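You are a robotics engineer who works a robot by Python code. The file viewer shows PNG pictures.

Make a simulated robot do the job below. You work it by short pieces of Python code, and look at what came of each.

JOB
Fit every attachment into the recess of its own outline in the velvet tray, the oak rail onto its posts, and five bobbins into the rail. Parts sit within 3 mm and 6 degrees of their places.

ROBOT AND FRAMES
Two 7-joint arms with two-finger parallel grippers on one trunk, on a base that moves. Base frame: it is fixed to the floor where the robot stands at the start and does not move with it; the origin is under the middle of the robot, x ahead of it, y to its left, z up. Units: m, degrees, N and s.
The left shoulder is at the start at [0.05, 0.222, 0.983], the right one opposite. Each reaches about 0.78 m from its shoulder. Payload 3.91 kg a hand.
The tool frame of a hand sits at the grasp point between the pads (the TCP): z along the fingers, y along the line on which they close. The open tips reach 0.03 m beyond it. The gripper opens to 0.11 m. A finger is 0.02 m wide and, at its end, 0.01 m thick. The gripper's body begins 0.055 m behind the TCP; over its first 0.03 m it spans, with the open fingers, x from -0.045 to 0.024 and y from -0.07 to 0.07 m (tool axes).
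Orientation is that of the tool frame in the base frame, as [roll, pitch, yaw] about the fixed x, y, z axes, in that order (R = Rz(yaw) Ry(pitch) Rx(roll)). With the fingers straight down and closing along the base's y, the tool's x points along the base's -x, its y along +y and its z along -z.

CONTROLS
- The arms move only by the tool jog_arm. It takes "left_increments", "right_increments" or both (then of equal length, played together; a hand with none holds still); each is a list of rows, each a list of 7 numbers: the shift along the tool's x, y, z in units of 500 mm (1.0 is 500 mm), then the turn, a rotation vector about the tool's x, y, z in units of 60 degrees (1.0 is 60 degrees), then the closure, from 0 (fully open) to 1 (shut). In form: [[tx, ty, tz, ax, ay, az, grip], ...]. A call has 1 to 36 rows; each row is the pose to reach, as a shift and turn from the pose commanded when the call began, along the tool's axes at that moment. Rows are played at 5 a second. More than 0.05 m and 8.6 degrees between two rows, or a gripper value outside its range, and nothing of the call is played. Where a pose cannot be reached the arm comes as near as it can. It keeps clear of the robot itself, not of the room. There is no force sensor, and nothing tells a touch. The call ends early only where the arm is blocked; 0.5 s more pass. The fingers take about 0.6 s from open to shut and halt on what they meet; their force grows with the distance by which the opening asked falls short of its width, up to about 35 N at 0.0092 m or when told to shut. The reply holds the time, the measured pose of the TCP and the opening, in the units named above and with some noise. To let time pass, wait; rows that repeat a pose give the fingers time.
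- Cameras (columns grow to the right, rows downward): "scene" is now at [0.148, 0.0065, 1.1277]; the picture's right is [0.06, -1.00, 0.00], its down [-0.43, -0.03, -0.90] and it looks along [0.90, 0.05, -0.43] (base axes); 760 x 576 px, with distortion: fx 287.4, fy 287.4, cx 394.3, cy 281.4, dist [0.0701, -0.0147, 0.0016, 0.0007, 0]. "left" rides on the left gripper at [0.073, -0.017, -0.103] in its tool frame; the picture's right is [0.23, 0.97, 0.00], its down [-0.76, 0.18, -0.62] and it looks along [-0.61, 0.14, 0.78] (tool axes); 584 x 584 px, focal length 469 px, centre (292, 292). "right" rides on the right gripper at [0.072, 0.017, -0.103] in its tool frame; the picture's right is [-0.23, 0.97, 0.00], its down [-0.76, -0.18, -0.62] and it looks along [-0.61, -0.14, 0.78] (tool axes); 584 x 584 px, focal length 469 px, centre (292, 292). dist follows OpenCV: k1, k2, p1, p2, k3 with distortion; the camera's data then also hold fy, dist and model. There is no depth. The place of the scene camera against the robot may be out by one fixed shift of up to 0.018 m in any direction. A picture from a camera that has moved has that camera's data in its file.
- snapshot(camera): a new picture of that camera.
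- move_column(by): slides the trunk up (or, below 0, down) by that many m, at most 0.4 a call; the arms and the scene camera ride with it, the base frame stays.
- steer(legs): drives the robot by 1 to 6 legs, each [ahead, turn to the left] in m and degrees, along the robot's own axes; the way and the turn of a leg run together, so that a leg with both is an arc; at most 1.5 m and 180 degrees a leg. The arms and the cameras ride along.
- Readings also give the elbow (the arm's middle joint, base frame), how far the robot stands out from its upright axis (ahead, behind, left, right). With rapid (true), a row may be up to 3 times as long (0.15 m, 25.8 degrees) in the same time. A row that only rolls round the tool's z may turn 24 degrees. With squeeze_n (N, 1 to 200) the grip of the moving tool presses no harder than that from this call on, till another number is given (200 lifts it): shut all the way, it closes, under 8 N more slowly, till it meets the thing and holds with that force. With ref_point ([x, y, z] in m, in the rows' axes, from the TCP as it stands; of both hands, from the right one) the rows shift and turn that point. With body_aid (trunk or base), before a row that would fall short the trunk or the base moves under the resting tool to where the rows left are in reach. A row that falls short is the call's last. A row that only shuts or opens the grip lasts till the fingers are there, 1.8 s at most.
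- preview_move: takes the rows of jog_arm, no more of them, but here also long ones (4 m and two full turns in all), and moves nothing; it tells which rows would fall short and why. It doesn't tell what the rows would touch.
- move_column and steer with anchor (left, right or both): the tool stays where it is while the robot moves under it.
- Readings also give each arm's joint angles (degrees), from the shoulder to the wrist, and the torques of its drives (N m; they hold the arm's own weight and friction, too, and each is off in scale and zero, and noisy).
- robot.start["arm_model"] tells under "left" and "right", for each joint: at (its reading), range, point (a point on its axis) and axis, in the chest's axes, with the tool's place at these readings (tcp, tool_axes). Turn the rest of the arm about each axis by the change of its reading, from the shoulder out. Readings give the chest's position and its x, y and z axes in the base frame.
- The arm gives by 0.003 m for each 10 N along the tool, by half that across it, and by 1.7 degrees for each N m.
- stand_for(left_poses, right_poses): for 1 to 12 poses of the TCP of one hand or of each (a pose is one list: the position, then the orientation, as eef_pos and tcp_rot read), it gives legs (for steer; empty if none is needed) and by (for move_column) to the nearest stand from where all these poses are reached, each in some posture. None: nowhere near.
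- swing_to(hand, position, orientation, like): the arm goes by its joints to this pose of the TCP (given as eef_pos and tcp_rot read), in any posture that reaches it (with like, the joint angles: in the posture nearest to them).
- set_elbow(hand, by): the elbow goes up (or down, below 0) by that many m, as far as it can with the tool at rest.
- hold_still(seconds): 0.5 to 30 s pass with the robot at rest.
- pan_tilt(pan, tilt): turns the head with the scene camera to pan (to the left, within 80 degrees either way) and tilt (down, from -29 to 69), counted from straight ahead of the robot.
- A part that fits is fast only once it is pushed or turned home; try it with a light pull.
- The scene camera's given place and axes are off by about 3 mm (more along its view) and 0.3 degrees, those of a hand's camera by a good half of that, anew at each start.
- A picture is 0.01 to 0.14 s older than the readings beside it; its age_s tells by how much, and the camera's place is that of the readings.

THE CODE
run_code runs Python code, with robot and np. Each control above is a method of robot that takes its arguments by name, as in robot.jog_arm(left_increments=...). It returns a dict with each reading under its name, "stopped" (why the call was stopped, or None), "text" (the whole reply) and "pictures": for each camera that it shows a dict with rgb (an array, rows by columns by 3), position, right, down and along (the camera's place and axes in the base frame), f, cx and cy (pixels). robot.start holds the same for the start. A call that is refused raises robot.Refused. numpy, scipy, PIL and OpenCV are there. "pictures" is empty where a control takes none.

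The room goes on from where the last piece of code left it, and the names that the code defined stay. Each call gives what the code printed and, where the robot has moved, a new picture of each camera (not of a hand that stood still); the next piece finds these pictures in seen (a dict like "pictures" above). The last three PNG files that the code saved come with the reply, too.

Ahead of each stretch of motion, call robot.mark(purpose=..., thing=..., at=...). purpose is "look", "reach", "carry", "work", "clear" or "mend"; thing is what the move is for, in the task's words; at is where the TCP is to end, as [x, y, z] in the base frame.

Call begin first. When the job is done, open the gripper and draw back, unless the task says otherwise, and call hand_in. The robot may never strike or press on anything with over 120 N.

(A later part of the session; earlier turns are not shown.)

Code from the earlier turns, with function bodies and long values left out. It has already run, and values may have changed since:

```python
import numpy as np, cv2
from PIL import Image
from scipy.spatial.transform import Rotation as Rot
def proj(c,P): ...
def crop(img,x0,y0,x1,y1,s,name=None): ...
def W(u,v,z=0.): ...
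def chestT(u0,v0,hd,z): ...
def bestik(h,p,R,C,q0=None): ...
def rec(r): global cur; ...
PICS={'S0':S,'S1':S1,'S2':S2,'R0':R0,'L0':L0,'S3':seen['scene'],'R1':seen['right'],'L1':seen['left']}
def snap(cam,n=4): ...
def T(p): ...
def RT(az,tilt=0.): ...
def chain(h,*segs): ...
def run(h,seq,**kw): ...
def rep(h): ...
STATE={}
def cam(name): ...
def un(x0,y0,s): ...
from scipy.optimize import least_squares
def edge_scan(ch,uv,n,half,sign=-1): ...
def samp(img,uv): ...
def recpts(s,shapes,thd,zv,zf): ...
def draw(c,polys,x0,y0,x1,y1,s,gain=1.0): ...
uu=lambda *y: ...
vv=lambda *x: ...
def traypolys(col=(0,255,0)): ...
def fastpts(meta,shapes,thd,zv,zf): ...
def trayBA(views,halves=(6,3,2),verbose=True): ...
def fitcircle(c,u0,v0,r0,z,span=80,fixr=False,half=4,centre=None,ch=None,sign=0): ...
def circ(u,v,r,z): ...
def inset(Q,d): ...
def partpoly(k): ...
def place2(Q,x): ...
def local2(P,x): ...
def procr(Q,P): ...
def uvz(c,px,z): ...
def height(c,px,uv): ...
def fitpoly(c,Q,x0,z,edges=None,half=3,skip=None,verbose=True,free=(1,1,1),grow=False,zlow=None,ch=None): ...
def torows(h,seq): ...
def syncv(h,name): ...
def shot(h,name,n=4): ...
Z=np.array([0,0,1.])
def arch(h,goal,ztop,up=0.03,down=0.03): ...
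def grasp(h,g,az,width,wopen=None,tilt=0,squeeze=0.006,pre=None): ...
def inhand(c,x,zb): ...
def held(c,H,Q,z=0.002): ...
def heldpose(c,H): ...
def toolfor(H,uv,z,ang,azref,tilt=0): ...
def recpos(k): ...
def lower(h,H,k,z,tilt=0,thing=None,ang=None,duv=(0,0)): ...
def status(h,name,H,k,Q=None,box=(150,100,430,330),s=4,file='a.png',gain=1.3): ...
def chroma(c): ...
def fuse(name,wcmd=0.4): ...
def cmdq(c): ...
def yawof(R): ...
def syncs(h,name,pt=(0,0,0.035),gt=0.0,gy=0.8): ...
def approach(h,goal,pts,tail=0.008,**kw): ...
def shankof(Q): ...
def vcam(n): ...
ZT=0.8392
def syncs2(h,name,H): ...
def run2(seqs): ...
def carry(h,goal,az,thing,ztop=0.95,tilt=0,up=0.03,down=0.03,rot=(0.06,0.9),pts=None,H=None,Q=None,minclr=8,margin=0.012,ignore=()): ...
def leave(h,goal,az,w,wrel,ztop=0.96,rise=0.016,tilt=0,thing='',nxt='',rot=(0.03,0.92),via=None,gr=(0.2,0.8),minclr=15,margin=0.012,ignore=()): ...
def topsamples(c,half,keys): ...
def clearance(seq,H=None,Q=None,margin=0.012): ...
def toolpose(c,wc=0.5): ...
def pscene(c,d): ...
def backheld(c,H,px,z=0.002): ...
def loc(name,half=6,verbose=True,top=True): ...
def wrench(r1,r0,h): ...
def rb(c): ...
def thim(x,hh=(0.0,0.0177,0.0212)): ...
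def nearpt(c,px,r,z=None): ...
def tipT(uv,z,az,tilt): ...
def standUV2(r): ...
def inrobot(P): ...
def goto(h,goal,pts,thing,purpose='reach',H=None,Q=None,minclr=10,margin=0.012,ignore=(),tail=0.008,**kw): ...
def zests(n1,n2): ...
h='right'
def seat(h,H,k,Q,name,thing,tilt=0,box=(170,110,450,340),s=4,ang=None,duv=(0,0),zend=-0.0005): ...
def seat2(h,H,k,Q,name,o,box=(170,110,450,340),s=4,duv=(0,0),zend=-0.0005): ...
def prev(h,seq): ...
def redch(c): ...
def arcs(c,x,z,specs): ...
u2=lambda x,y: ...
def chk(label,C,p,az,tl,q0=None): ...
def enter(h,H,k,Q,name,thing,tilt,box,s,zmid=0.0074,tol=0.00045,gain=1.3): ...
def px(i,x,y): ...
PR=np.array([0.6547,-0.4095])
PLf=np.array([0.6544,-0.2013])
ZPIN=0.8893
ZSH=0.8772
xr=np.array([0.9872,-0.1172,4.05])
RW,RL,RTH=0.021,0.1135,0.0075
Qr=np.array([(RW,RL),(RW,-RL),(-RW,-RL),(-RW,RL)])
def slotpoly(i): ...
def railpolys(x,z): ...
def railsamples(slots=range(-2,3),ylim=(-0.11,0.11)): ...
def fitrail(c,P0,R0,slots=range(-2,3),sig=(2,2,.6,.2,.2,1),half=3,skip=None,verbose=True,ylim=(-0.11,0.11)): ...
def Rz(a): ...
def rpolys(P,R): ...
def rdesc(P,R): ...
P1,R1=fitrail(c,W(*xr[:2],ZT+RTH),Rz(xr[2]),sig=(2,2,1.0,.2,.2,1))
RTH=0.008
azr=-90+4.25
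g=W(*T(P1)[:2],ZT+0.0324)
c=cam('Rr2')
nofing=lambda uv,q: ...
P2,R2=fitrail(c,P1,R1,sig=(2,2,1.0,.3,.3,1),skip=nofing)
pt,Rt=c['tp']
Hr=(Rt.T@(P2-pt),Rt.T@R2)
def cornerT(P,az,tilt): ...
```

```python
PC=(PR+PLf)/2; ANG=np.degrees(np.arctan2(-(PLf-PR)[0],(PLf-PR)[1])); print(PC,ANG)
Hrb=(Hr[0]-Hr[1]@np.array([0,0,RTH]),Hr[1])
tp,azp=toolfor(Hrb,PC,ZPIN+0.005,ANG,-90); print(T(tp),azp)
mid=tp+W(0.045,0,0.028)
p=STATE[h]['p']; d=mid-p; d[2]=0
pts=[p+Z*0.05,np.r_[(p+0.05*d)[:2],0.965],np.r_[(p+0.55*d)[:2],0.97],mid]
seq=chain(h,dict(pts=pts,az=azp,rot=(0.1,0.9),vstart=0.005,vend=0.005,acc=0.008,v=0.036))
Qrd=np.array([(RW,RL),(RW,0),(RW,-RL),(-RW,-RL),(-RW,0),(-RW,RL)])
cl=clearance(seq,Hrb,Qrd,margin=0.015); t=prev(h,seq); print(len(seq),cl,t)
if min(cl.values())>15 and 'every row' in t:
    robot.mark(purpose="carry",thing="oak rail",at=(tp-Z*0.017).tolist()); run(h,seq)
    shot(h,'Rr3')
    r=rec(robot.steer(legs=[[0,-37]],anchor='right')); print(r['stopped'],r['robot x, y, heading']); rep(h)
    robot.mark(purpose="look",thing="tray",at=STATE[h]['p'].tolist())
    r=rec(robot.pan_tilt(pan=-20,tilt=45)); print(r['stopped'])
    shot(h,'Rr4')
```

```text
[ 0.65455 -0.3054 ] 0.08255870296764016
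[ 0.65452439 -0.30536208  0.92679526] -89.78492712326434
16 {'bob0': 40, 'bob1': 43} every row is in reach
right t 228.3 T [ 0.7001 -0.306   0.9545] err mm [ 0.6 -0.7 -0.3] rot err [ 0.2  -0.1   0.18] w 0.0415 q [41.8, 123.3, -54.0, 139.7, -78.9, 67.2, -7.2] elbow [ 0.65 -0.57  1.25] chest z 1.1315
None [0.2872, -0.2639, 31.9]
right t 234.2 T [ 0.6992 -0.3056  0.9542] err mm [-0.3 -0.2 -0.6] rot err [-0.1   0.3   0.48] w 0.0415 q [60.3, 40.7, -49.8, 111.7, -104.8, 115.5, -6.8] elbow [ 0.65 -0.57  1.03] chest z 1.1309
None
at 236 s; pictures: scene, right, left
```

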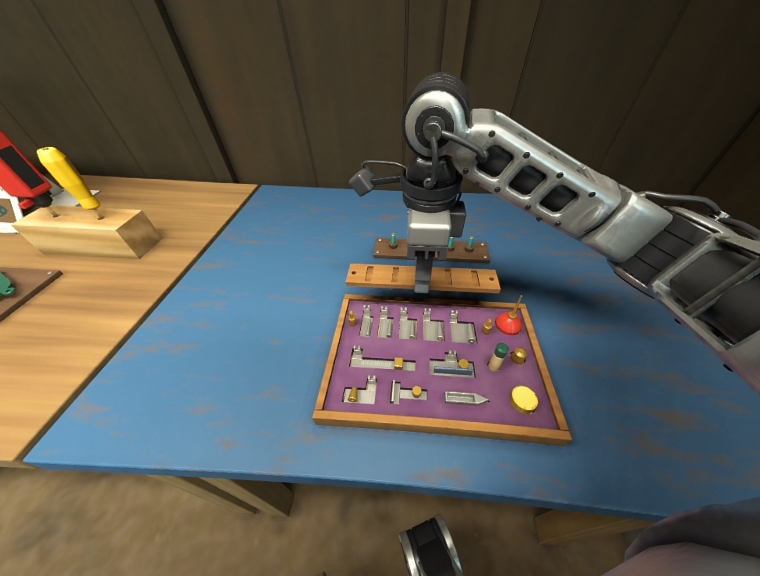

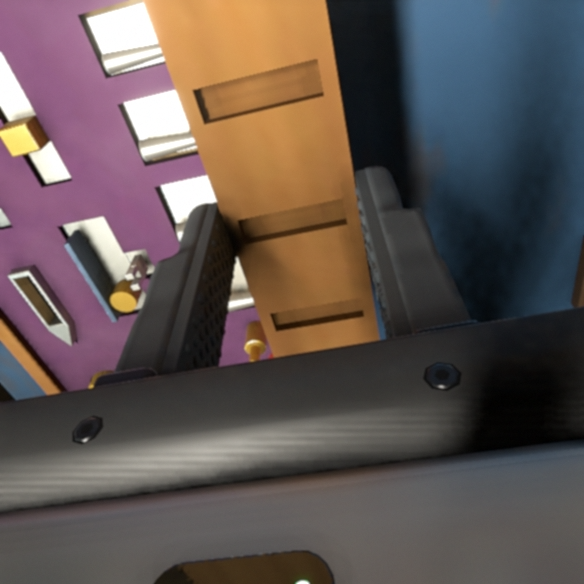

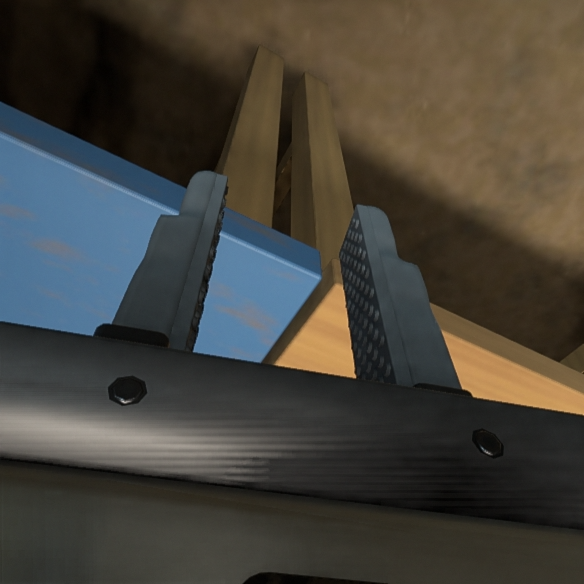

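```python
robot.mark(purpose="carry",thing="oak rail",at=(tp-Z*0.017).tolist())
r=rec(robot.set_elbow(hand='right',by=0.09)); print(r['stopped']); rep(h)
shot(h,'Rr5'); c=loc('Rr5'); pt,Rt=c['tp']
P5,R5=fitrail(c,pt+Rt@Hr[0],Rt@Hr[1],sig=(.5,.5,.5,.5,.3,.3),skip=nofing); rdesc(P5,R5)
syncs(h,'Rr5',pt=Hrb[0],gt=0.5,gy=0.6)
p=STATE[h]['p']
seq=chain(h,*approach(h,tp,[p+W(-0.03,0,-0.002),tp+Z*0.012,tp],tail=0.005,az=azp,v=0.02,vstart=0.005))
cl=clearance(seq,Hrb,Qrd,margin=0.003); t=prev(h,seq); print(len(seq),cl,t)
if 'every row' in t:
    run(h,seq); shot(h,'Rr6'); c=loc('Rr6'); pt,Rt=c['tp']
    P6,R6=fitrail(c,pt+Rt@Hr[0],Rt@Hr[1],sig=(.5,.5,.5,.5,.3,.3),skip=nofing); rdesc(P6,R6)
    Image.fromarray(draw(c,rpolys(P6,R6)+traypolys(),0,0,450,400,2,1.1)).save('a.png')
    sc=snap('scene',8); PICS['S6']=sc; Image.fromarray(crop(sc['rgb'],325,255,535,355,7)).save('b.png')
```

```text
None
right t 236.9 T [ 0.6992 -0.3058  0.9542] err mm [-0.3 -0.4 -0.6] rot err [0.1  0.1  0.39] w 0.0415 q [83.5, 48.8, -79.7, 111.7, -91.9, 96.5, -4.0] elbow [ 0.66 -0.59  1.11] chest z 1.1325
loc Rr5 0 147 med [0.36] d [0.31 0.07 0.13] [-0.03 -0.03 -0.1 ] bias [0.   0.14 0.  ] sd [0.31 0.27 0.43 0.13 0.13 0.08]
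rail [ 0.    0.14 -0.01  0.07  0.06 -0.    0.05 -0.09 -0.13] {0: (24, 0.21), 1: (22, 0.2), 2: (36, 0.09), 3: (36, 0.07), 4: (10, 0.25), 5: (8, 0.15)} sd [0.05 0.09 0.2  0.17 0.23 0.06]
rail top at [ 0.6996 -0.3059  0.9308] yaw 0.39 slope along 0.24 across -0.02
sync [ 0.1  -0.62  0.47] [0.13 0.08 0.31]
7 {'postL': 26, 'postR': 26} every row is in reach
right t 238.5 T [ 0.6542 -0.3061  0.9258] err mm [-0.4 -0.8 -1. ] rot err [-0.    0.1   0.38] w 0.0415 q [79.5, 49.3, -81.4, 120.9, -95.4, 94.0, 4.4] elbow [ 0.66 -0.6   1.1 ] chest z 1.1325
loc Rr6 0 104 med [0.43] d [ 0.48  0.49 -0.15] [-0.02 -0.01 -0.1 ] bias [ 0.   -0.03  0.  ] sd [0.3  0.32 0.48 0.13 0.14 0.1 ]
rail [ 0.01  0.15  0.02  0.11  0.04  0.02  0.04 -0.1  -0.12] {0: (27, 0.04), 1: (22, 0.04), 2: (36, 0.07), 3: (35, 0.09), 4: (10, 0.21), 5: (9, 0.21)} sd [0.05 0.09 0.2  0.17 0.23 0.06]
rail top at [ 0.6543 -0.3054  0.9016] yaw 0.44 slope along 0.15 across -0.01
at 238 s; pictures: scene, right, a.png, b.png
```

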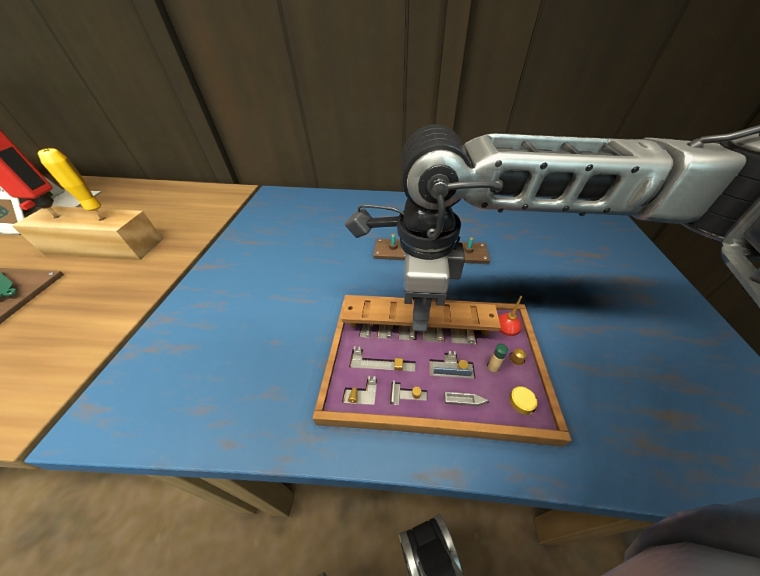

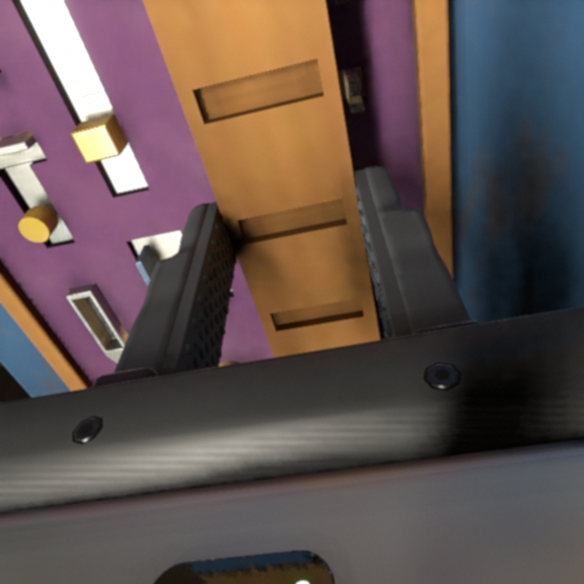

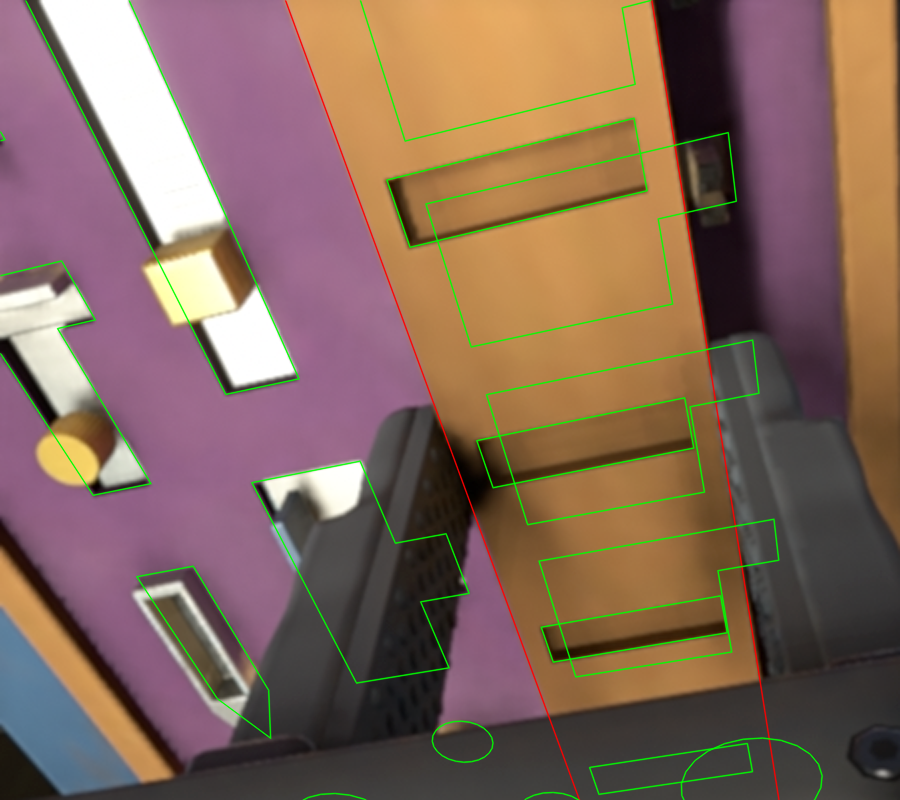

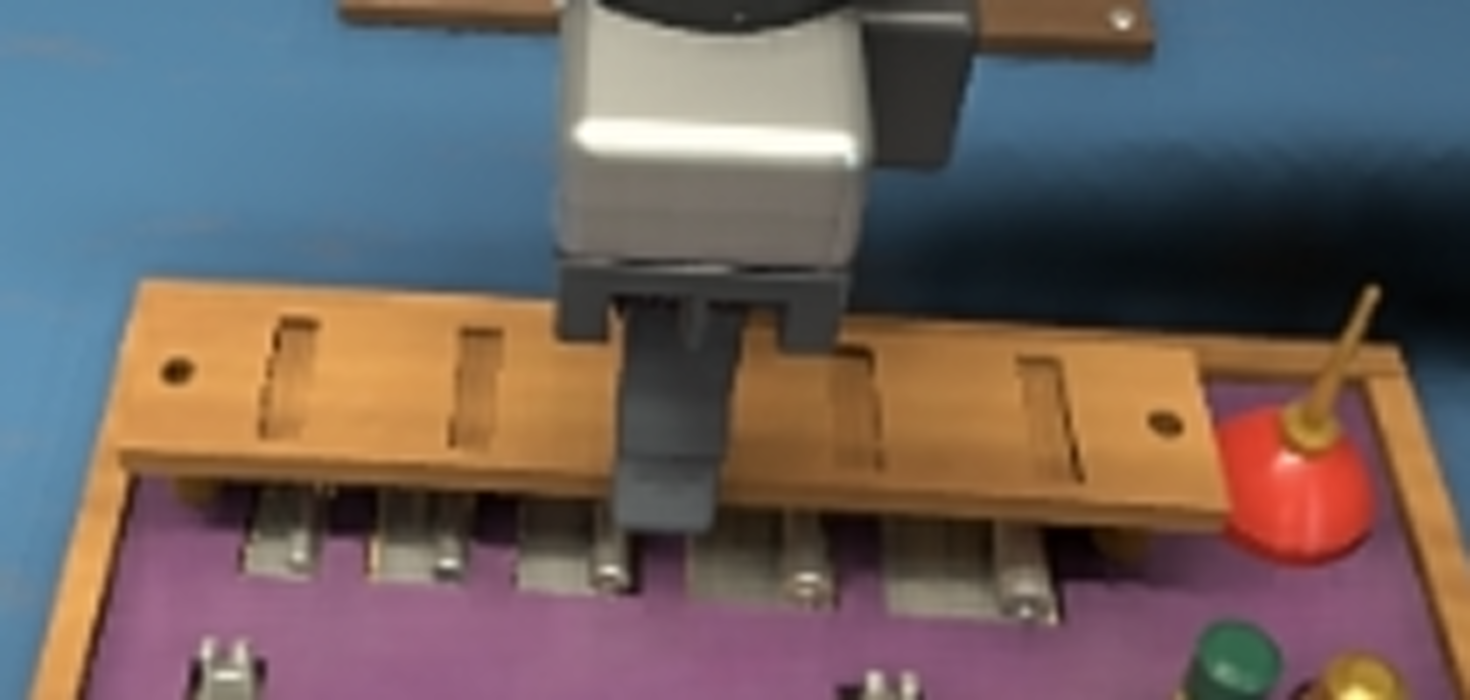

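```python
Hr=(Rt.T@(P6-pt),Rt.T@R6); Hrb=(Hr[0]-Hr[1]@np.array([0,0,RTH]),Hr[1])
def railstat(name,file='a.png'):
    shot(h,name); c=loc(name); pt,Rt=c['tp']
    P,R=fitrail(c,pt+Rt@Hr[0],Rt@Hr[1],sig=(.5,.5,.5,.5,.3,.3),skip=nofing); rdesc(P,R)
    for s,pp,lab in ((1,PLf,'L'),(-1,PR,'R')):
        q=T(P+R@np.array([0,s*0.1041,-RTH])); print(' hole',lab,'off',(1000*(q[:2]-pp)).round(2),'bottom above shoulder',round(1000*(q[2]-ZSH),2))
    print(' cmd err',(1000*T(pt-STATE[h]['p'])).round(2))
    sc=snap('scene',6); PICS['S'+name]=sc; Image.fromarray(crop(sc['rgb'],325,270,535,355,7)).save(file)
    return c,P,R
syncs(h,'Rr6',pt=Hrb[0],gt=0.5,gy=1.0)
tp,azp=toolfor(Hrb,PC,ZPIN+0.0013,ANG-0.05,-90); p0=STATE[h]['p'].copy(); d=tp-p0; print(T(d)*1000,azp)
run(h,chain(h,[dict(p=p0+d*[.7,.7,.5],az=azp),dict(p=tp,az=azp)]))
c,P7,R7=railstat('Rr7')
```

```text
sync [-0.22 -0.17 -0.69] [-0.01  0.08  0.33]
[ 0.18504653  0.00536332 -3.02853327] -89.85921896240495
right t 239.1 T [ 0.6558 -0.3062  0.9226] err mm [ 1.2 -0.7 -0.5] rot err [-0.    0.2  -0.04] w 0.0415 q [79.2, 49.3, -81.6, 120.8, -95.8, 93.7, 4.8] elbow [ 0.66 -0.59  1.09] chest z 1.1325
loc Rr7 0 104 med [0.43] d [-0.18  0.45  0.12] [-0.02  0.03 -0.08] bias [0.   0.06 0.  ] sd [0.29 0.31 0.47 0.13 0.13 0.1 ]
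rail [ 0.02  0.02  0.03  0.02  0.01  0.01  0.04 -0.09 -0.12] {0: (27, 0.02), 1: (22, 0.13), 2: (36, 0.08), 3: (35, 0.08), 4: (10, 0.22), 5: (9, 0.25)} sd [0.05 0.09 0.2  0.17 0.23 0.07]
rail top at [ 0.6547 -0.3053  0.8992] yaw -0.07 slope along 0.21 across -0.13
 hole L off [0.38 0.1 ] bottom above shoulder 14.37
 hole R off [-0.19  0.1 ] bottom above shoulder 13.61
 cmd err [0.19 0.06 0.56]
at 239 s; pictures: scene, a.png
```

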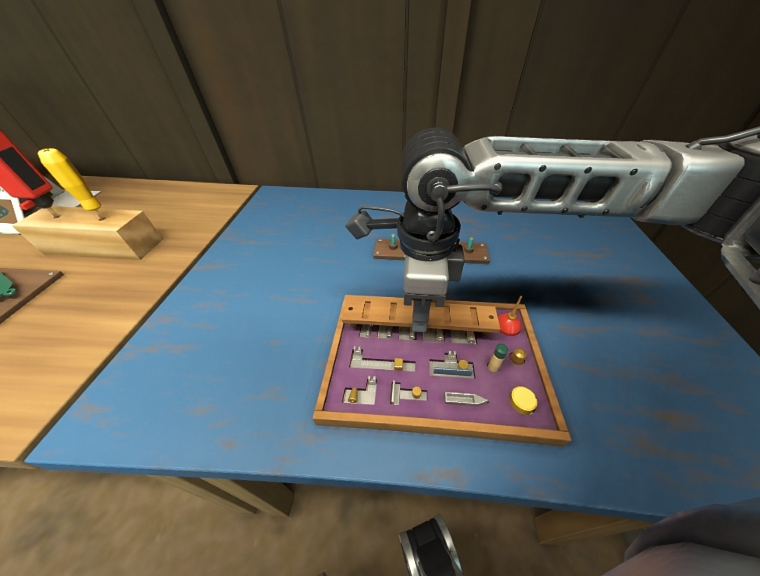

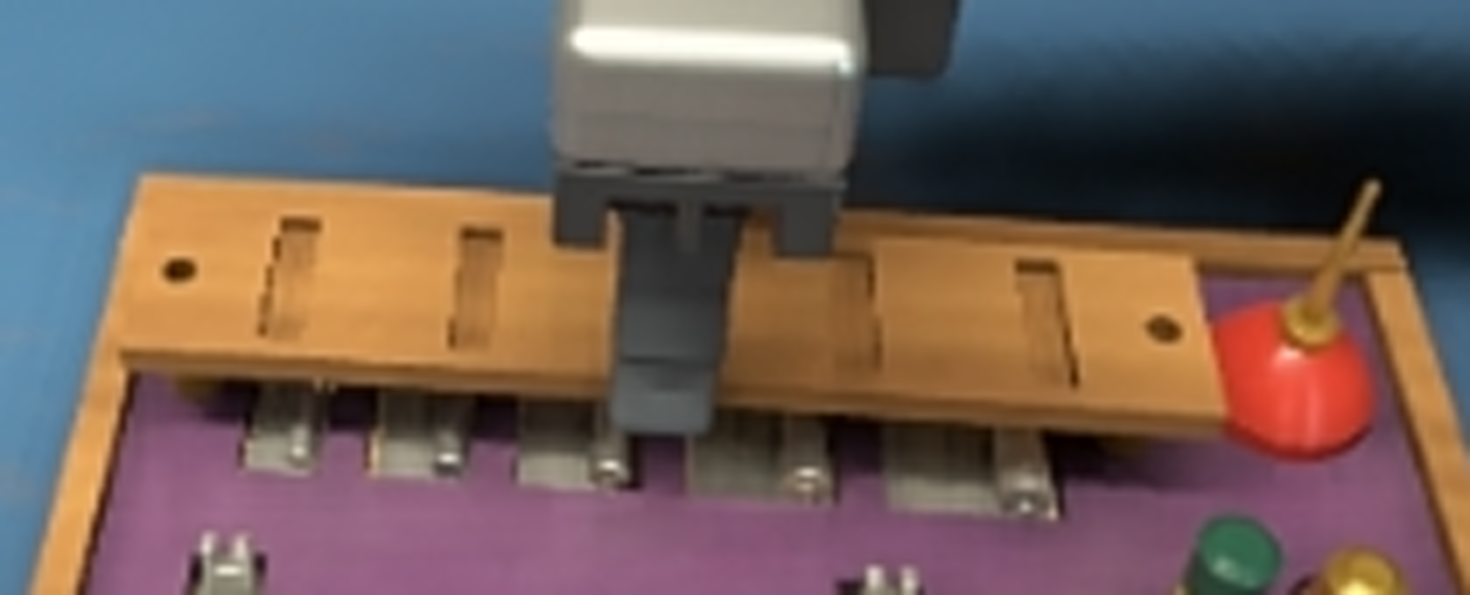

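```python
syncs(h,'Rr7',pt=Hrb[0],gt=0,gy=0)
p0=STATE[h]['p'].copy(); r0=cur; rfree=cur; d=W(-0.0001,-0.0001,-0.006)
run(h,chain(h,[dict(p=p0+d*f) for f in (0.2,0.45,0.72,1)]))
c,P8,R8=railstat('Rr8'); print(wrench(cur,r0,h))
```

```text
sync [0.08 0.08 0.56] [ 0.03  0.19 -0.12]
right t 240.2 T [ 0.6542 -0.3043  0.9165] err mm [-0.3  1.2 -1.1] rot err [-0.1   0.2  -0.04] w 0.0415 q [78.5, 49.3, -82.1, 120.7, -96.8, 93.0, 4.6] elbow [ 0.66 -0.59  1.09] chest z 1.1325
loc Rr8 0 97 med [0.43] d [ 0.79 -0.09  0.01] [-0.03 -0.04 -0.05] bias [0.   0.04 0.  ] sd [0.26 0.32 0.45 0.13 0.13 0.09]
rail [-0.    0.01  0.03  0.02  0.03 -0.01  0.05 -0.09 -0.12] {0: (27, 0.02), 1: (22, 0.14), 2: (36, 0.1), 3: (36, 0.1), 4: (11, 0.18), 5: (10, 0.19)} sd [0.05 0.09 0.2  0.17 0.23 0.06]
rail top at [ 0.6548 -0.3051  0.8925] yaw -0.03 slope along 0.07 across -0.07
 hole L off [0.42 0.26] bottom above shoulder 7.44
 hole R off [0.02 0.26] bottom above shoulder 7.21
 cmd err [ 0.31  0.33 -0.67]
(array([ 0.02,  0.35, -0.14,  0.43, -0.03,  0.  ,  0.07]), array([1.7, 2.1, 0.2]), array([-0.403,  0.356,  0.071]))
at 240 s; pictures: scene, right, a.png
```

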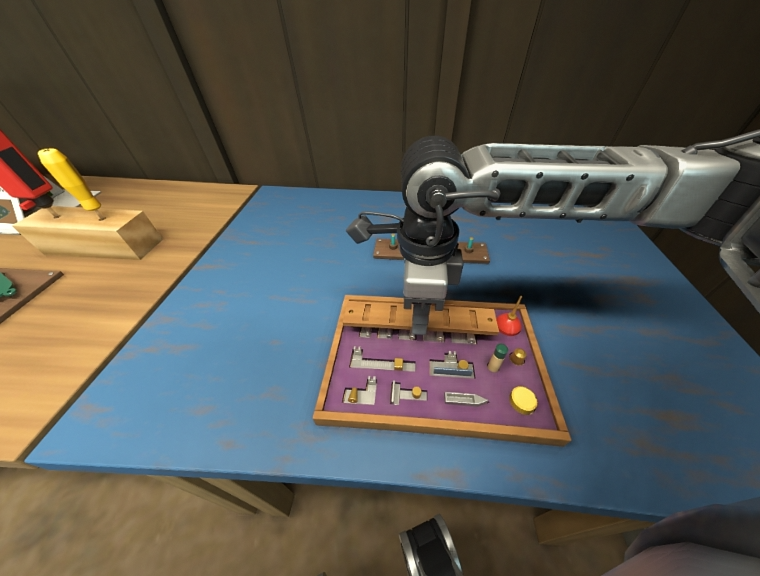

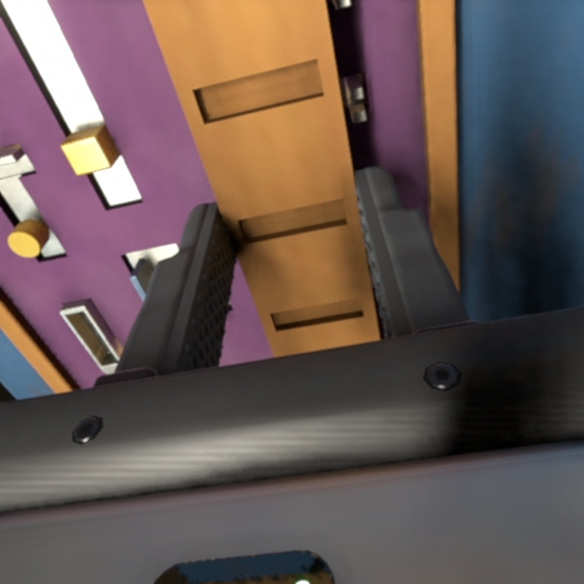

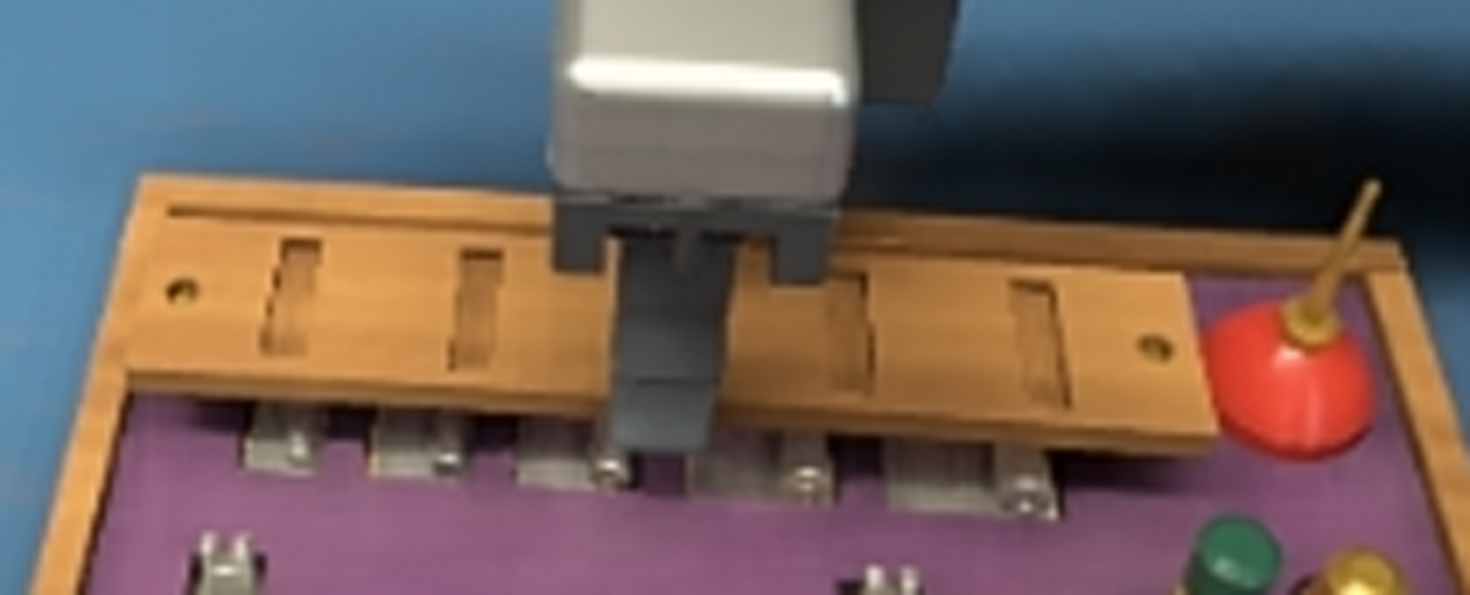

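```python
syncs(h,'Rr8',pt=Hrb[0],gt=0,gy=0)
p0=STATE[h]['p'].copy(); r0=cur; d=W(-0.0001,-0.0001,-0.0078)
run(h,chain(h,[dict(p=p0+d*f) for f in (0.3,0.6,0.85,1)]))
c,P9,R9=railstat('Rr9'); print(wrench(cur,r0,h))
```

```text
sync [ 0.25  0.27 -0.67] [-0.11  0.12 -0.05]
right t 241.3 T [ 0.6552 -0.3056  0.9091] err mm [ 0.5 -0.2 -0.1] rot err [-0.1   0.2   0.06] w 0.0415 q [77.7, 49.3, -82.6, 120.6, -97.8, 92.3, 4.5] elbow [ 0.66 -0.59  1.09] chest z 1.1325
loc Rr9 0 89 med [0.3] d [-0.65  0.02  0.1 ] [-0.03  0.01 -0.07] bias [0.   0.04 0.  ] sd [0.21 0.29 0.35 0.13 0.14 0.1 ]
rail [-0.01  0.01  0.02  0.02  0.04 -0.    0.04 -0.09 -0.12] {0: (27, 0.01), 1: (22, 0.08), 2: (36, 0.08), 3: (36, 0.11), 4: (10, 0.13), 5: (10, 0.15)} sd [0.05 0.09 0.2  0.17 0.23 0.06]
rail top at [ 0.6548 -0.3052  0.8859] yaw 0.08 slope along 0.1 across -0.06
 hole L off [0.24 0.18] bottom above shoulder 0.87
 hole R off [0.21 0.18] bottom above shoulder 0.49
 cmd err [0.17 0.06 1.17]
(array([-0.22, -0.05,  0.02, -0.15,  0.09, -0.02, -0.01]), array([-0.5, -0.4,  0.1]), array([ 0.067, -0.195, -0.01 ]))
at 241 s; pictures: scene, right, a.png
```

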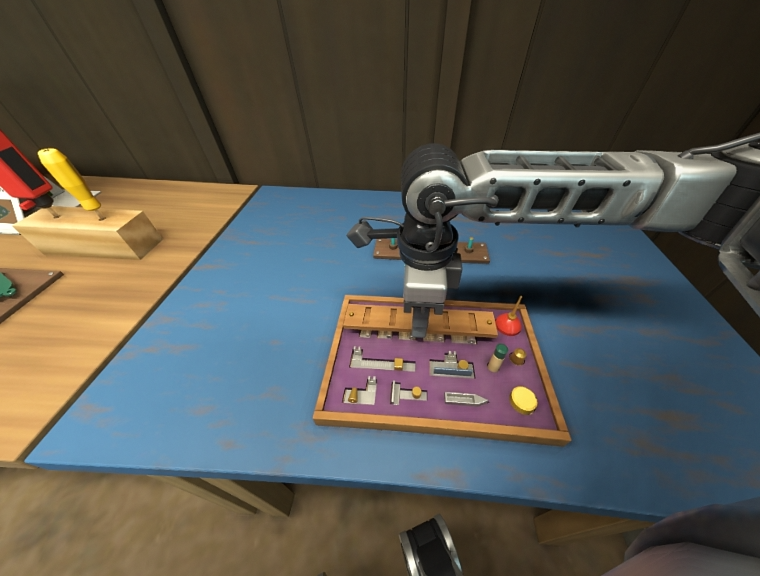

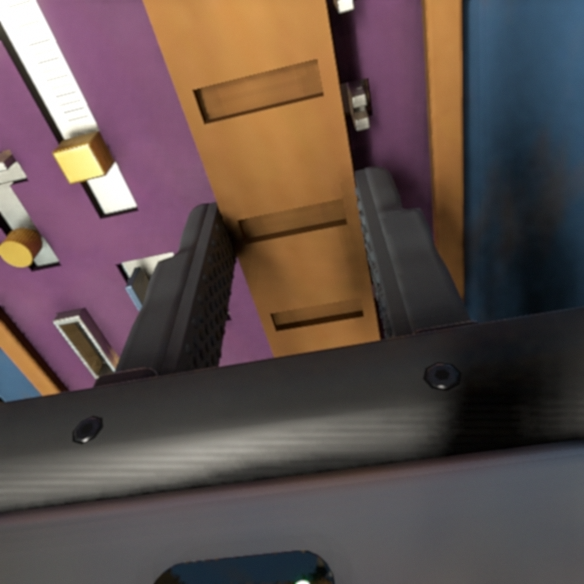

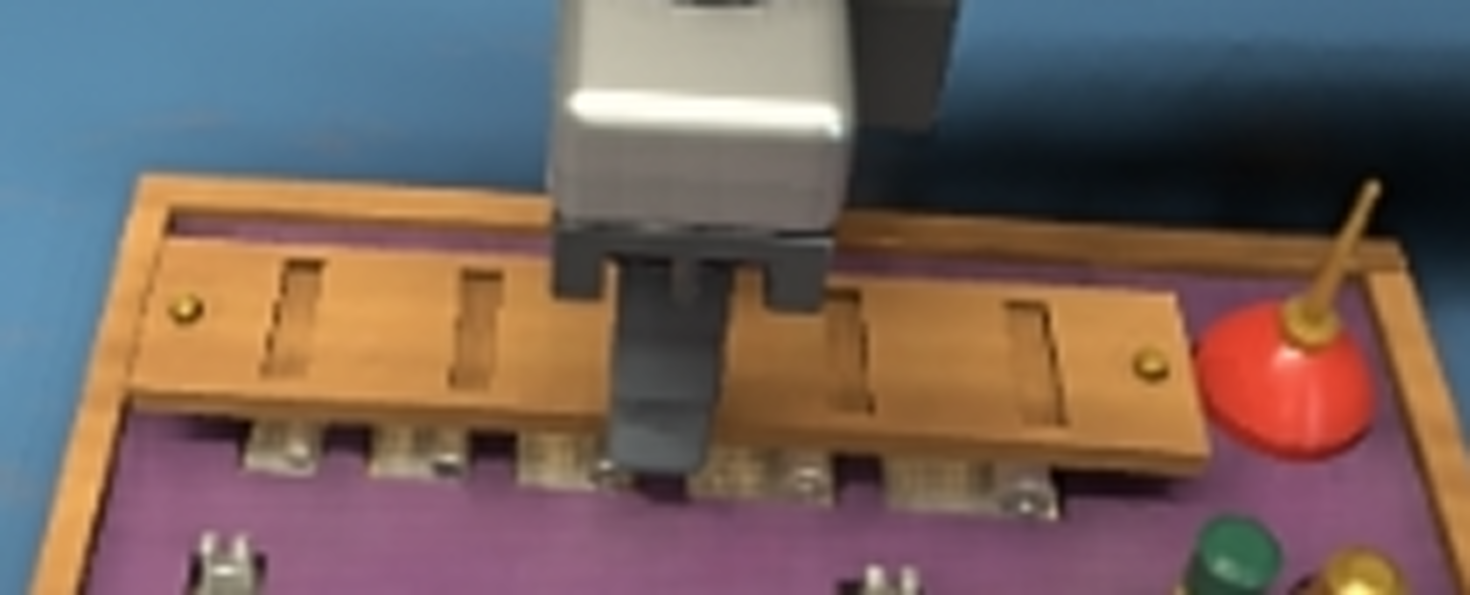

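```python
p9=STATE[h]['p'].copy(); r0=cur
robot.mark(purpose="work",thing="oak rail",at=(p9-Z*0.004).tolist())
run(h,chain(h,[dict(p=p9-Z*z) for z in (0.0015,0.003,0.0042)]))
c,P10,R10=railstat('Rr10'); print(wrench(cur,r0,h))
```

```text
right t 242.0 T [ 0.6551 -0.3054  0.9087] err mm [ 0.4 -0.1  3.7] rot err [-0.    0.2   0.06] w 0.0415 q [77.5, 49.3, -82.6, 120.5, -98.0, 92.2, 4.4] elbow [ 0.66 -0.59  1.09] chest z 1.1326
loc Rr10 0 89 med [0.41] d [0.09 0.34 0.22] [-0.03 -0.   -0.09] bias [0.   0.04 0.  ] sd [0.27 0.33 0.46 0.13 0.14 0.1 ]
rail [-0.    0.02  0.06  0.04  0.03 -0.    0.04 -0.09 -0.11] {0: (27, 0.01), 1: (22, 0.08), 2: (36, 0.09), 3: (36, 0.1), 4: (10, 0.18), 5: (10, 0.15)} sd [0.05 0.09 0.2  0.17 0.23 0.06]
rail top at [ 0.6547 -0.3052  0.885 ] yaw 0.05 slope along 0.26 across -0.11
 hole L off [0.18 0.24] bottom above shoulder 0.27
 hole R off [0.05 0.24] bottom above shoulder -0.66
 cmd err [0.09 0.03 4.45]
(array([-3.83, -0.75, -3.38, -0.45, -0.19, -0.19, -0.03]), array([ 0.1, -3. , 13. ]), array([ 0.37 ,  0.198, -0.03 ]))
at 242 s; pictures: scene, a.png
```

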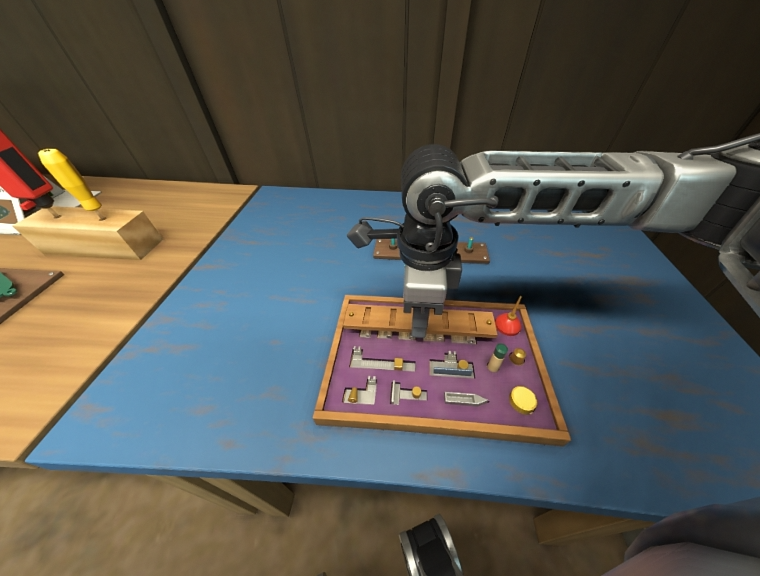

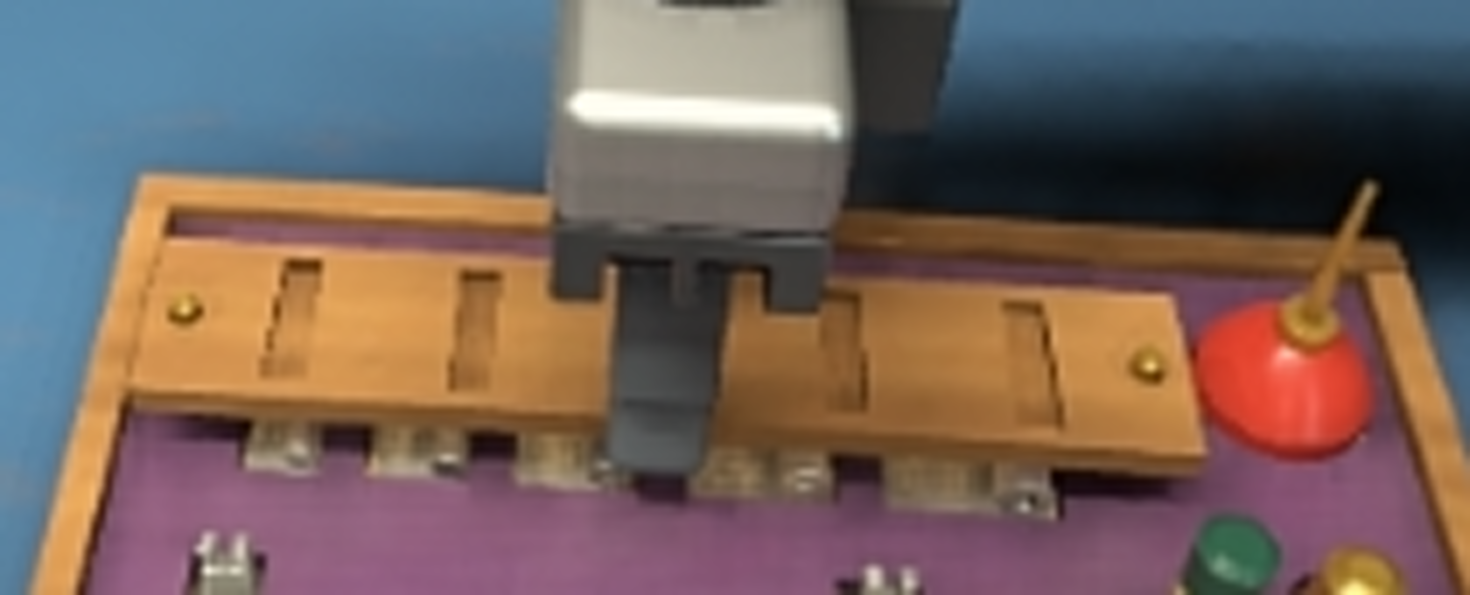

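```python
p10=STATE[h]['p'].copy(); rpress=cur
robot.mark(purpose="work",thing="oak rail",at=(p10+Z*0.0065).tolist())
run(h,chain(h,[dict(p=p10+Z*z) for z in (0.003,0.0052,0.0065)]))
c,P11,R11=railstat('Rr11'); print(wrench(cur,r0,h))
```

```text
right t 243.1 T [ 0.6544 -0.3054  0.9115] err mm [-0.3 -0.1  0. ] rot err [-0.    0.2  -0.04] w 0.0415 q [77.8, 49.3, -82.3, 120.6, -97.5, 92.6, 4.5] elbow [ 0.66 -0.59  1.09] chest z 1.1325
loc Rr11 0 93 med [0.33] d [0.36 0.04 0.01] [-0.02 -0.04 -0.07] bias [0.   0.04 0.  ] sd [0.23 0.29 0.39 0.13 0.14 0.09]
rail [-0.    0.01  0.04  0.03  0.02  0.01  0.04 -0.1  -0.12] {0: (27, 0.03), 1: (22, 0.05), 2: (36, 0.07), 3: (36, 0.11), 4: (10, 0.17), 5: (11, 0.12)} sd [0.05 0.09 0.2  0.17 0.23 0.06]
rail top at [ 0.6548 -0.3052  0.8875] yaw -0.05 slope along 0.17 across -0.08
 hole L off [0.51 0.19] bottom above shoulder 2.62
 hole R off [0.02 0.19] bottom above shoulder 1.99
 cmd err [0.22 0.03 0.47]
(array([ 1.16, -0.05,  0.41,  0.31,  0.04,  0.16,  0.01]), array([ 0.8,  0.2, -2.8]), array([0.129, 0.136, 0.009]))
at 243 s; pictures: scene, a.png
```

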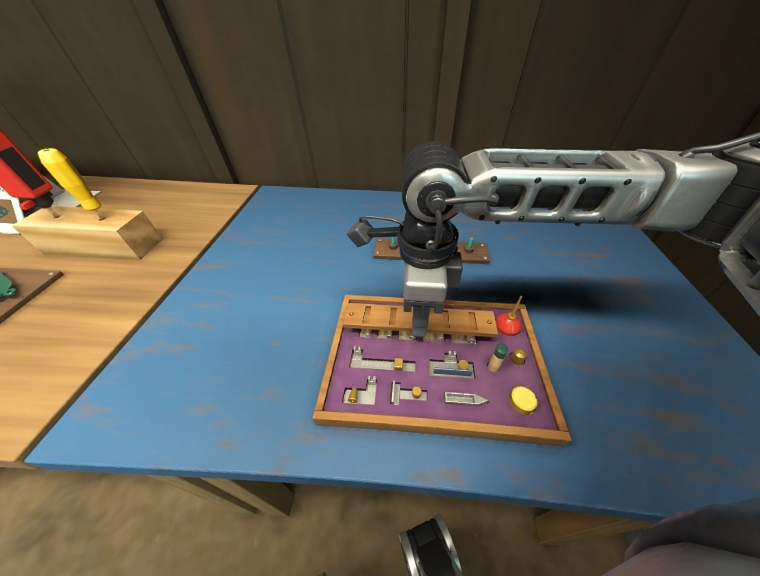

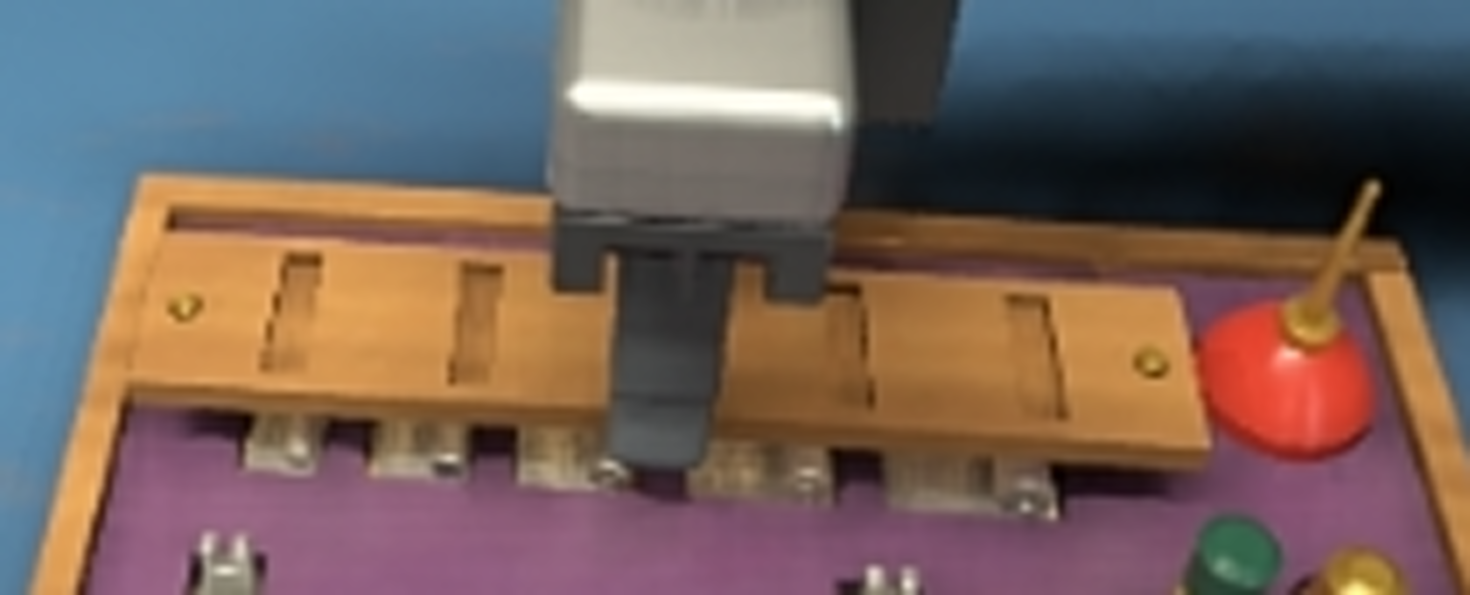

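```python
p11=STATE[h]['p'].copy()   # rail 2.3 mm above the shoulders
robot.mark(purpose="work",thing="oak rail",at=(p11-Z*0.0023).tolist())
run(h,chain(h,[dict(p=p11+Z*z) for z in (0.003,0.008,0.0108,0.0112,0.0095,0.007,0.004,0.001)]))
c,P12,R12=railstat('Rr12'); print(wrench(cur,r0,h))
hb=T(P12)[2]-RTH-ZSH
if hb<0.005:
    run(h,chain(h,[dict(p=p11+Z*z) for z in (-0.0015,-0.0045,-0.0075,-0.010,-0.0112)]))
    c,P13,R13=railstat('Rr13'); print(wrench(cur,r0,h))
    run(h,chain(h,[dict(p=p11+Z*z) for z in (-0.007,-0.003,-0.0012,-0.0005)]))
    c,P14,R14=railstat('Rr14'); print(wrench(cur,r0,h))
```

```text
right t 244.9 T [ 0.6542 -0.3061  0.913 ] err mm [-0.5 -0.7  0.5] rot err [-0.1   0.2   0.06] w 0.0415 q [77.8, 49.2, -82.2, 120.6, -97.5, 92.8, 4.6] elbow [ 0.66 -0.59  1.09] chest z 1.1325
loc Rr12 0 92 med [0.43] d [ 0.77  0.4  -0.04] [-0.03 -0.04 -0.08] bias [0.   0.06 0.  ] sd [0.24 0.31 0.41 0.13 0.13 0.1 ]
rail [-0.01  0.01  0.03 -0.01  0.02  0.    0.04 -0.09 -0.12] {0: (27, 0.02), 1: (22, 0.17), 2: (36, 0.07), 3: (36, 0.09), 4: (10, 0.14), 5: (10, 0.17)} sd [0.05 0.09 0.2  0.17 0.23 0.06]
rail top at [ 0.6547 -0.3052  0.8886] yaw 0.07 slope along 0.06 across -0.05
 hole L off [0.16 0.2 ] bottom above shoulder 3.56
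 hole R off [0.12 0.2 ] bottom above shoulder 3.33
 cmd err [0.09 0.09 0.62]
(array([0.17, 0.18, 0.3 , 0.49, 0.06, 0.  , 0.05]), array([ 1.7,  1.7, -1.2]), array([-0.318,  0.259,  0.05 ]))
right t 246.2 T [ 0.6542 -0.3045  0.9094] err mm [-0.5  0.9  9.1] rot err [-0.    0.1  -0.04] w 0.0415 q [77.2, 49.2, -82.3, 120.4, -98.2, 92.4, 4.3] elbow [ 0.66 -0.59  1.09] chest z 1.1329
loc Rr13 0 88 med [0.41] d [ 0.26 -0.24 -0.13] [-0.05 -0.03 -0.08] bias [0.   0.04 0.  ] sd [0.21 0.29 0.33 0.13 0.14 0.1 ]
rail [-0.    0.01  0.05  0.09  0.05  0.02  0.04 -0.09 -0.12] {0: (27, 0.02), 1: (22, 0.07), 2: (36, 0.07), 3: (35, 0.12), 4: (10, 0.19), 5: (10, 0.08)} sd [0.05 0.09 0.2  0.17 0.23 0.06]
rail top at [ 0.6548 -0.3051  0.8852] yaw 0.04 slope along 0.27 across 0.01
 hole L off [0.34 0.32] bottom above shoulder 0.55
 hole R off [0.2  0.33] bottom above shoulder -0.45
 cmd err [0.17 0.15 9.41]
(array([-8.34, -0.5 , -7.02, -1.05, -0.35, -0.58,  0.06]), array([ 0.3, -2.7, 27.8]), array([-0.099,  0.359,  0.06 ]))
right t 247.3 T [ 0.6539 -0.3054  0.9107] err mm [-0.8  0.  -0.3] rot err [-0.    0.2  -0.04] w 0.0415 q [77.5, 49.3, -82.1, 120.6, -97.7, 92.7, 4.5] elbow [ 0.66 -0.59  1.09] chest z 1.1325
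loc Rr14 0 92 med [0.41] d [0.5  0.08 0.05] [-0.04 -0.02 -0.09] bias [0.   0.02 0.  ] sd [0.23 0.28 0.39 0.13 0.13 0.09]
rail [ 0.01  0.    0.08  0.09  0.06  0.04  0.05 -0.09 -0.12] {0: (27, 0.02), 1: (22, 0.14), 2: (36, 0.07), 3: (36, 0.08), 4: (10, 0.19), 5: (11, 0.16)} sd [0.05 0.09 0.2  0.17 0.23 0.06]
rail top at [ 0.6547 -0.3053  0.8872] yaw 0.01 slope along 0.25 across -0.1
 hole L off [0.31 0.16] bottom above shoulder 2.46
 hole R off [0.04 0.16] bottom above shoulder 1.55
 cmd err [ 0.12 -0.    0.63]
(array([ 0.82,  0.24,  0.47,  0.47,  0.01,  0.1 , -0.02]), array([ 1.3,  1.8, -2.4]), array([-0.233,  0.241, -0.02 ]))
at 247 s; pictures: scene, a.png
```

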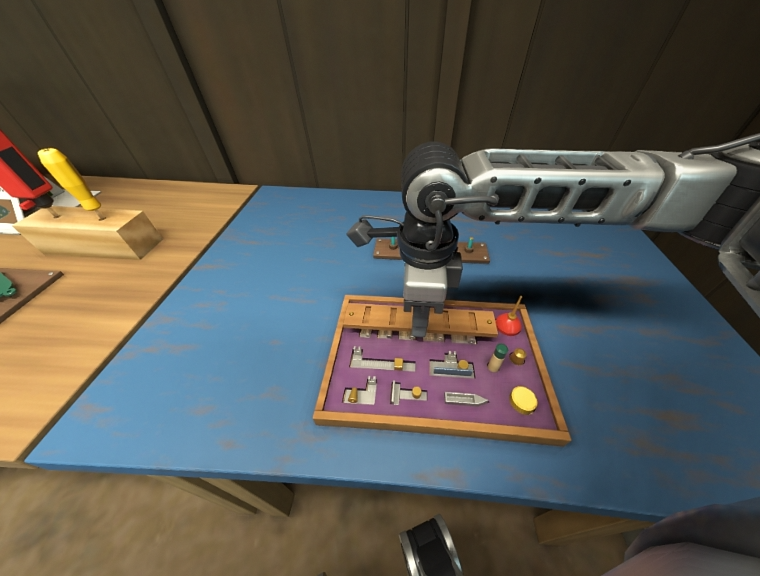

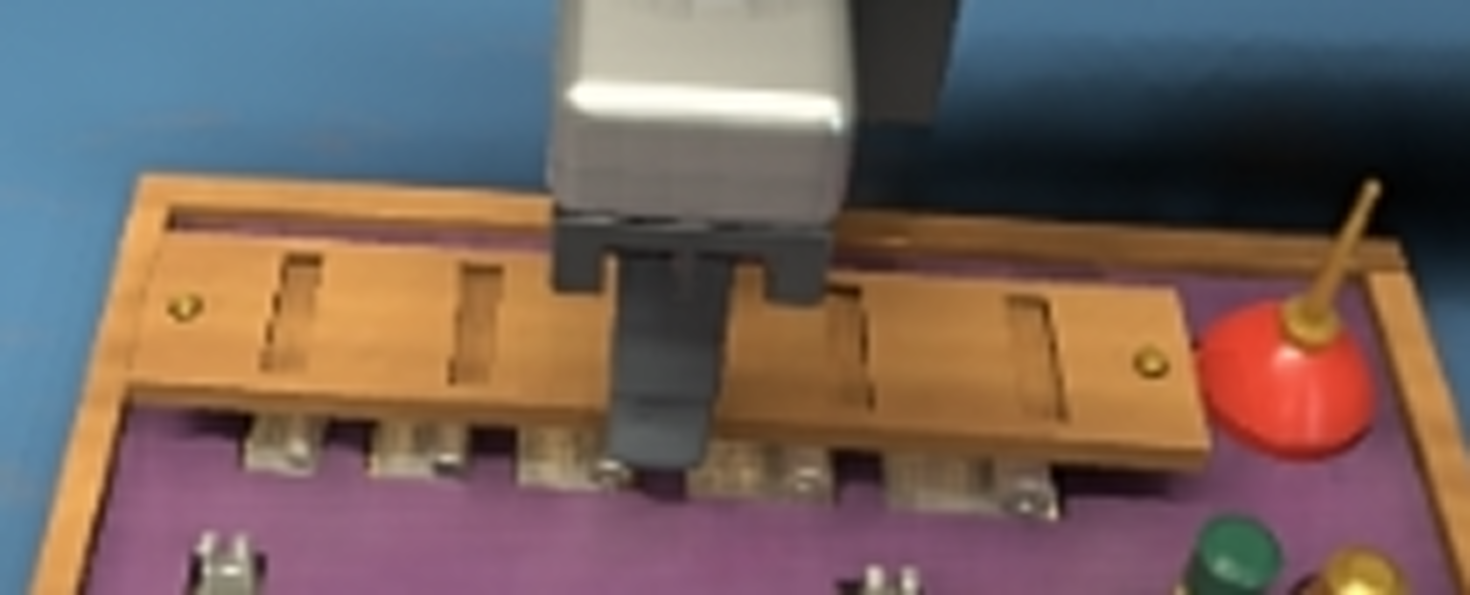

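```python
p14=STATE[h]['p'].copy()
robot.mark(purpose="work",thing="oak rail",at=(p14-Z*0.0028).tolist())
run(h,chain(h,[dict(p=p14-Z*z) for z in (0.0016,0.0029)]))
c,P15,R15=railstat('Rr15'); print(wrench(cur,r0,h))
visb=[]
for n in PICS:
    if not PICS[n].get('hand'): continue
    try: c=vcam(n)
    except Exception as e: continue
    for i in range(5):
        P=W(0.897,-0.256-0.042*i,0.872)
        if (P-c['position'])@c['along']<0.05: continue
        uv=proj(c,P)[0]
        if 0<uv[0]<584 and 0<uv[1]<370: visb.append((n,i,uv.round().astype(int).tolist(),round(float(np.linalg.norm(P-c['position'])),2)))
print(visb)
```

```text
right t 247.9 T [ 0.6538 -0.3042  0.9084] err mm [-0.8  1.2  0.3] rot err [-0.1   0.2  -0.04] w 0.0415 q [77.2, 49.2, -82.2, 120.5, -98.0, 92.5, 4.5] elbow [ 0.66 -0.59  1.08] chest z 1.1326
loc Rr15 0 89 med [0.39] d [ 0.77  0.03 -0.13] [-0.02 -0.05 -0.07] bias [0.   0.04 0.  ] sd [0.22 0.3  0.36 0.13 0.14 0.1 ]
rail [-0.   -0.01  0.07  0.12  0.06  0.05  0.05 -0.1  -0.12] {0: (27, 0.01), 1: (22, 0.13), 2: (36, 0.06), 3: (36, 0.11), 4: (10, 0.19), 5: (11, 0.12)} sd [0.05 0.09 0.2  0.17 0.23 0.06]
rail top at [ 0.6548 -0.3052  0.8853] yaw 0.01 slope along 0.18 across -0.13
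 hole L off [0.42 0.22] bottom above shoulder 0.39
 hole R off [0.14 0.22] bottom above shoulder -0.25
 cmd err [0.24 0.12 1.61]
(array([-0.81, -0.36, -0.79,  0.05, -0.11,  0.  , -0.07]), array([ 0.4, -1. ,  2.9]), array([ 0.181,  0.18 , -0.07 ]))
[('R1', 0, [444, 351], 0.82), ('R1', 1, [419, 357], 0.82), ('R1', 2, [394, 363], 0.82), ('R1', 3, [370, 370], 0.82), ('L2', 0, [197, 247], 0.58), ('L2', 1, [162, 241], 0.59), ('L2', 2, [127, 235], 0.6), ('L2', 3, [90, 228], 0.61), ('L2', 4, [53, 221], 0.62), ('RC0', 4, [126, 79], 0.17), ('RC1', 4, [20, 78], 0.16)]
at 248 s; pictures: scene, a.png
```

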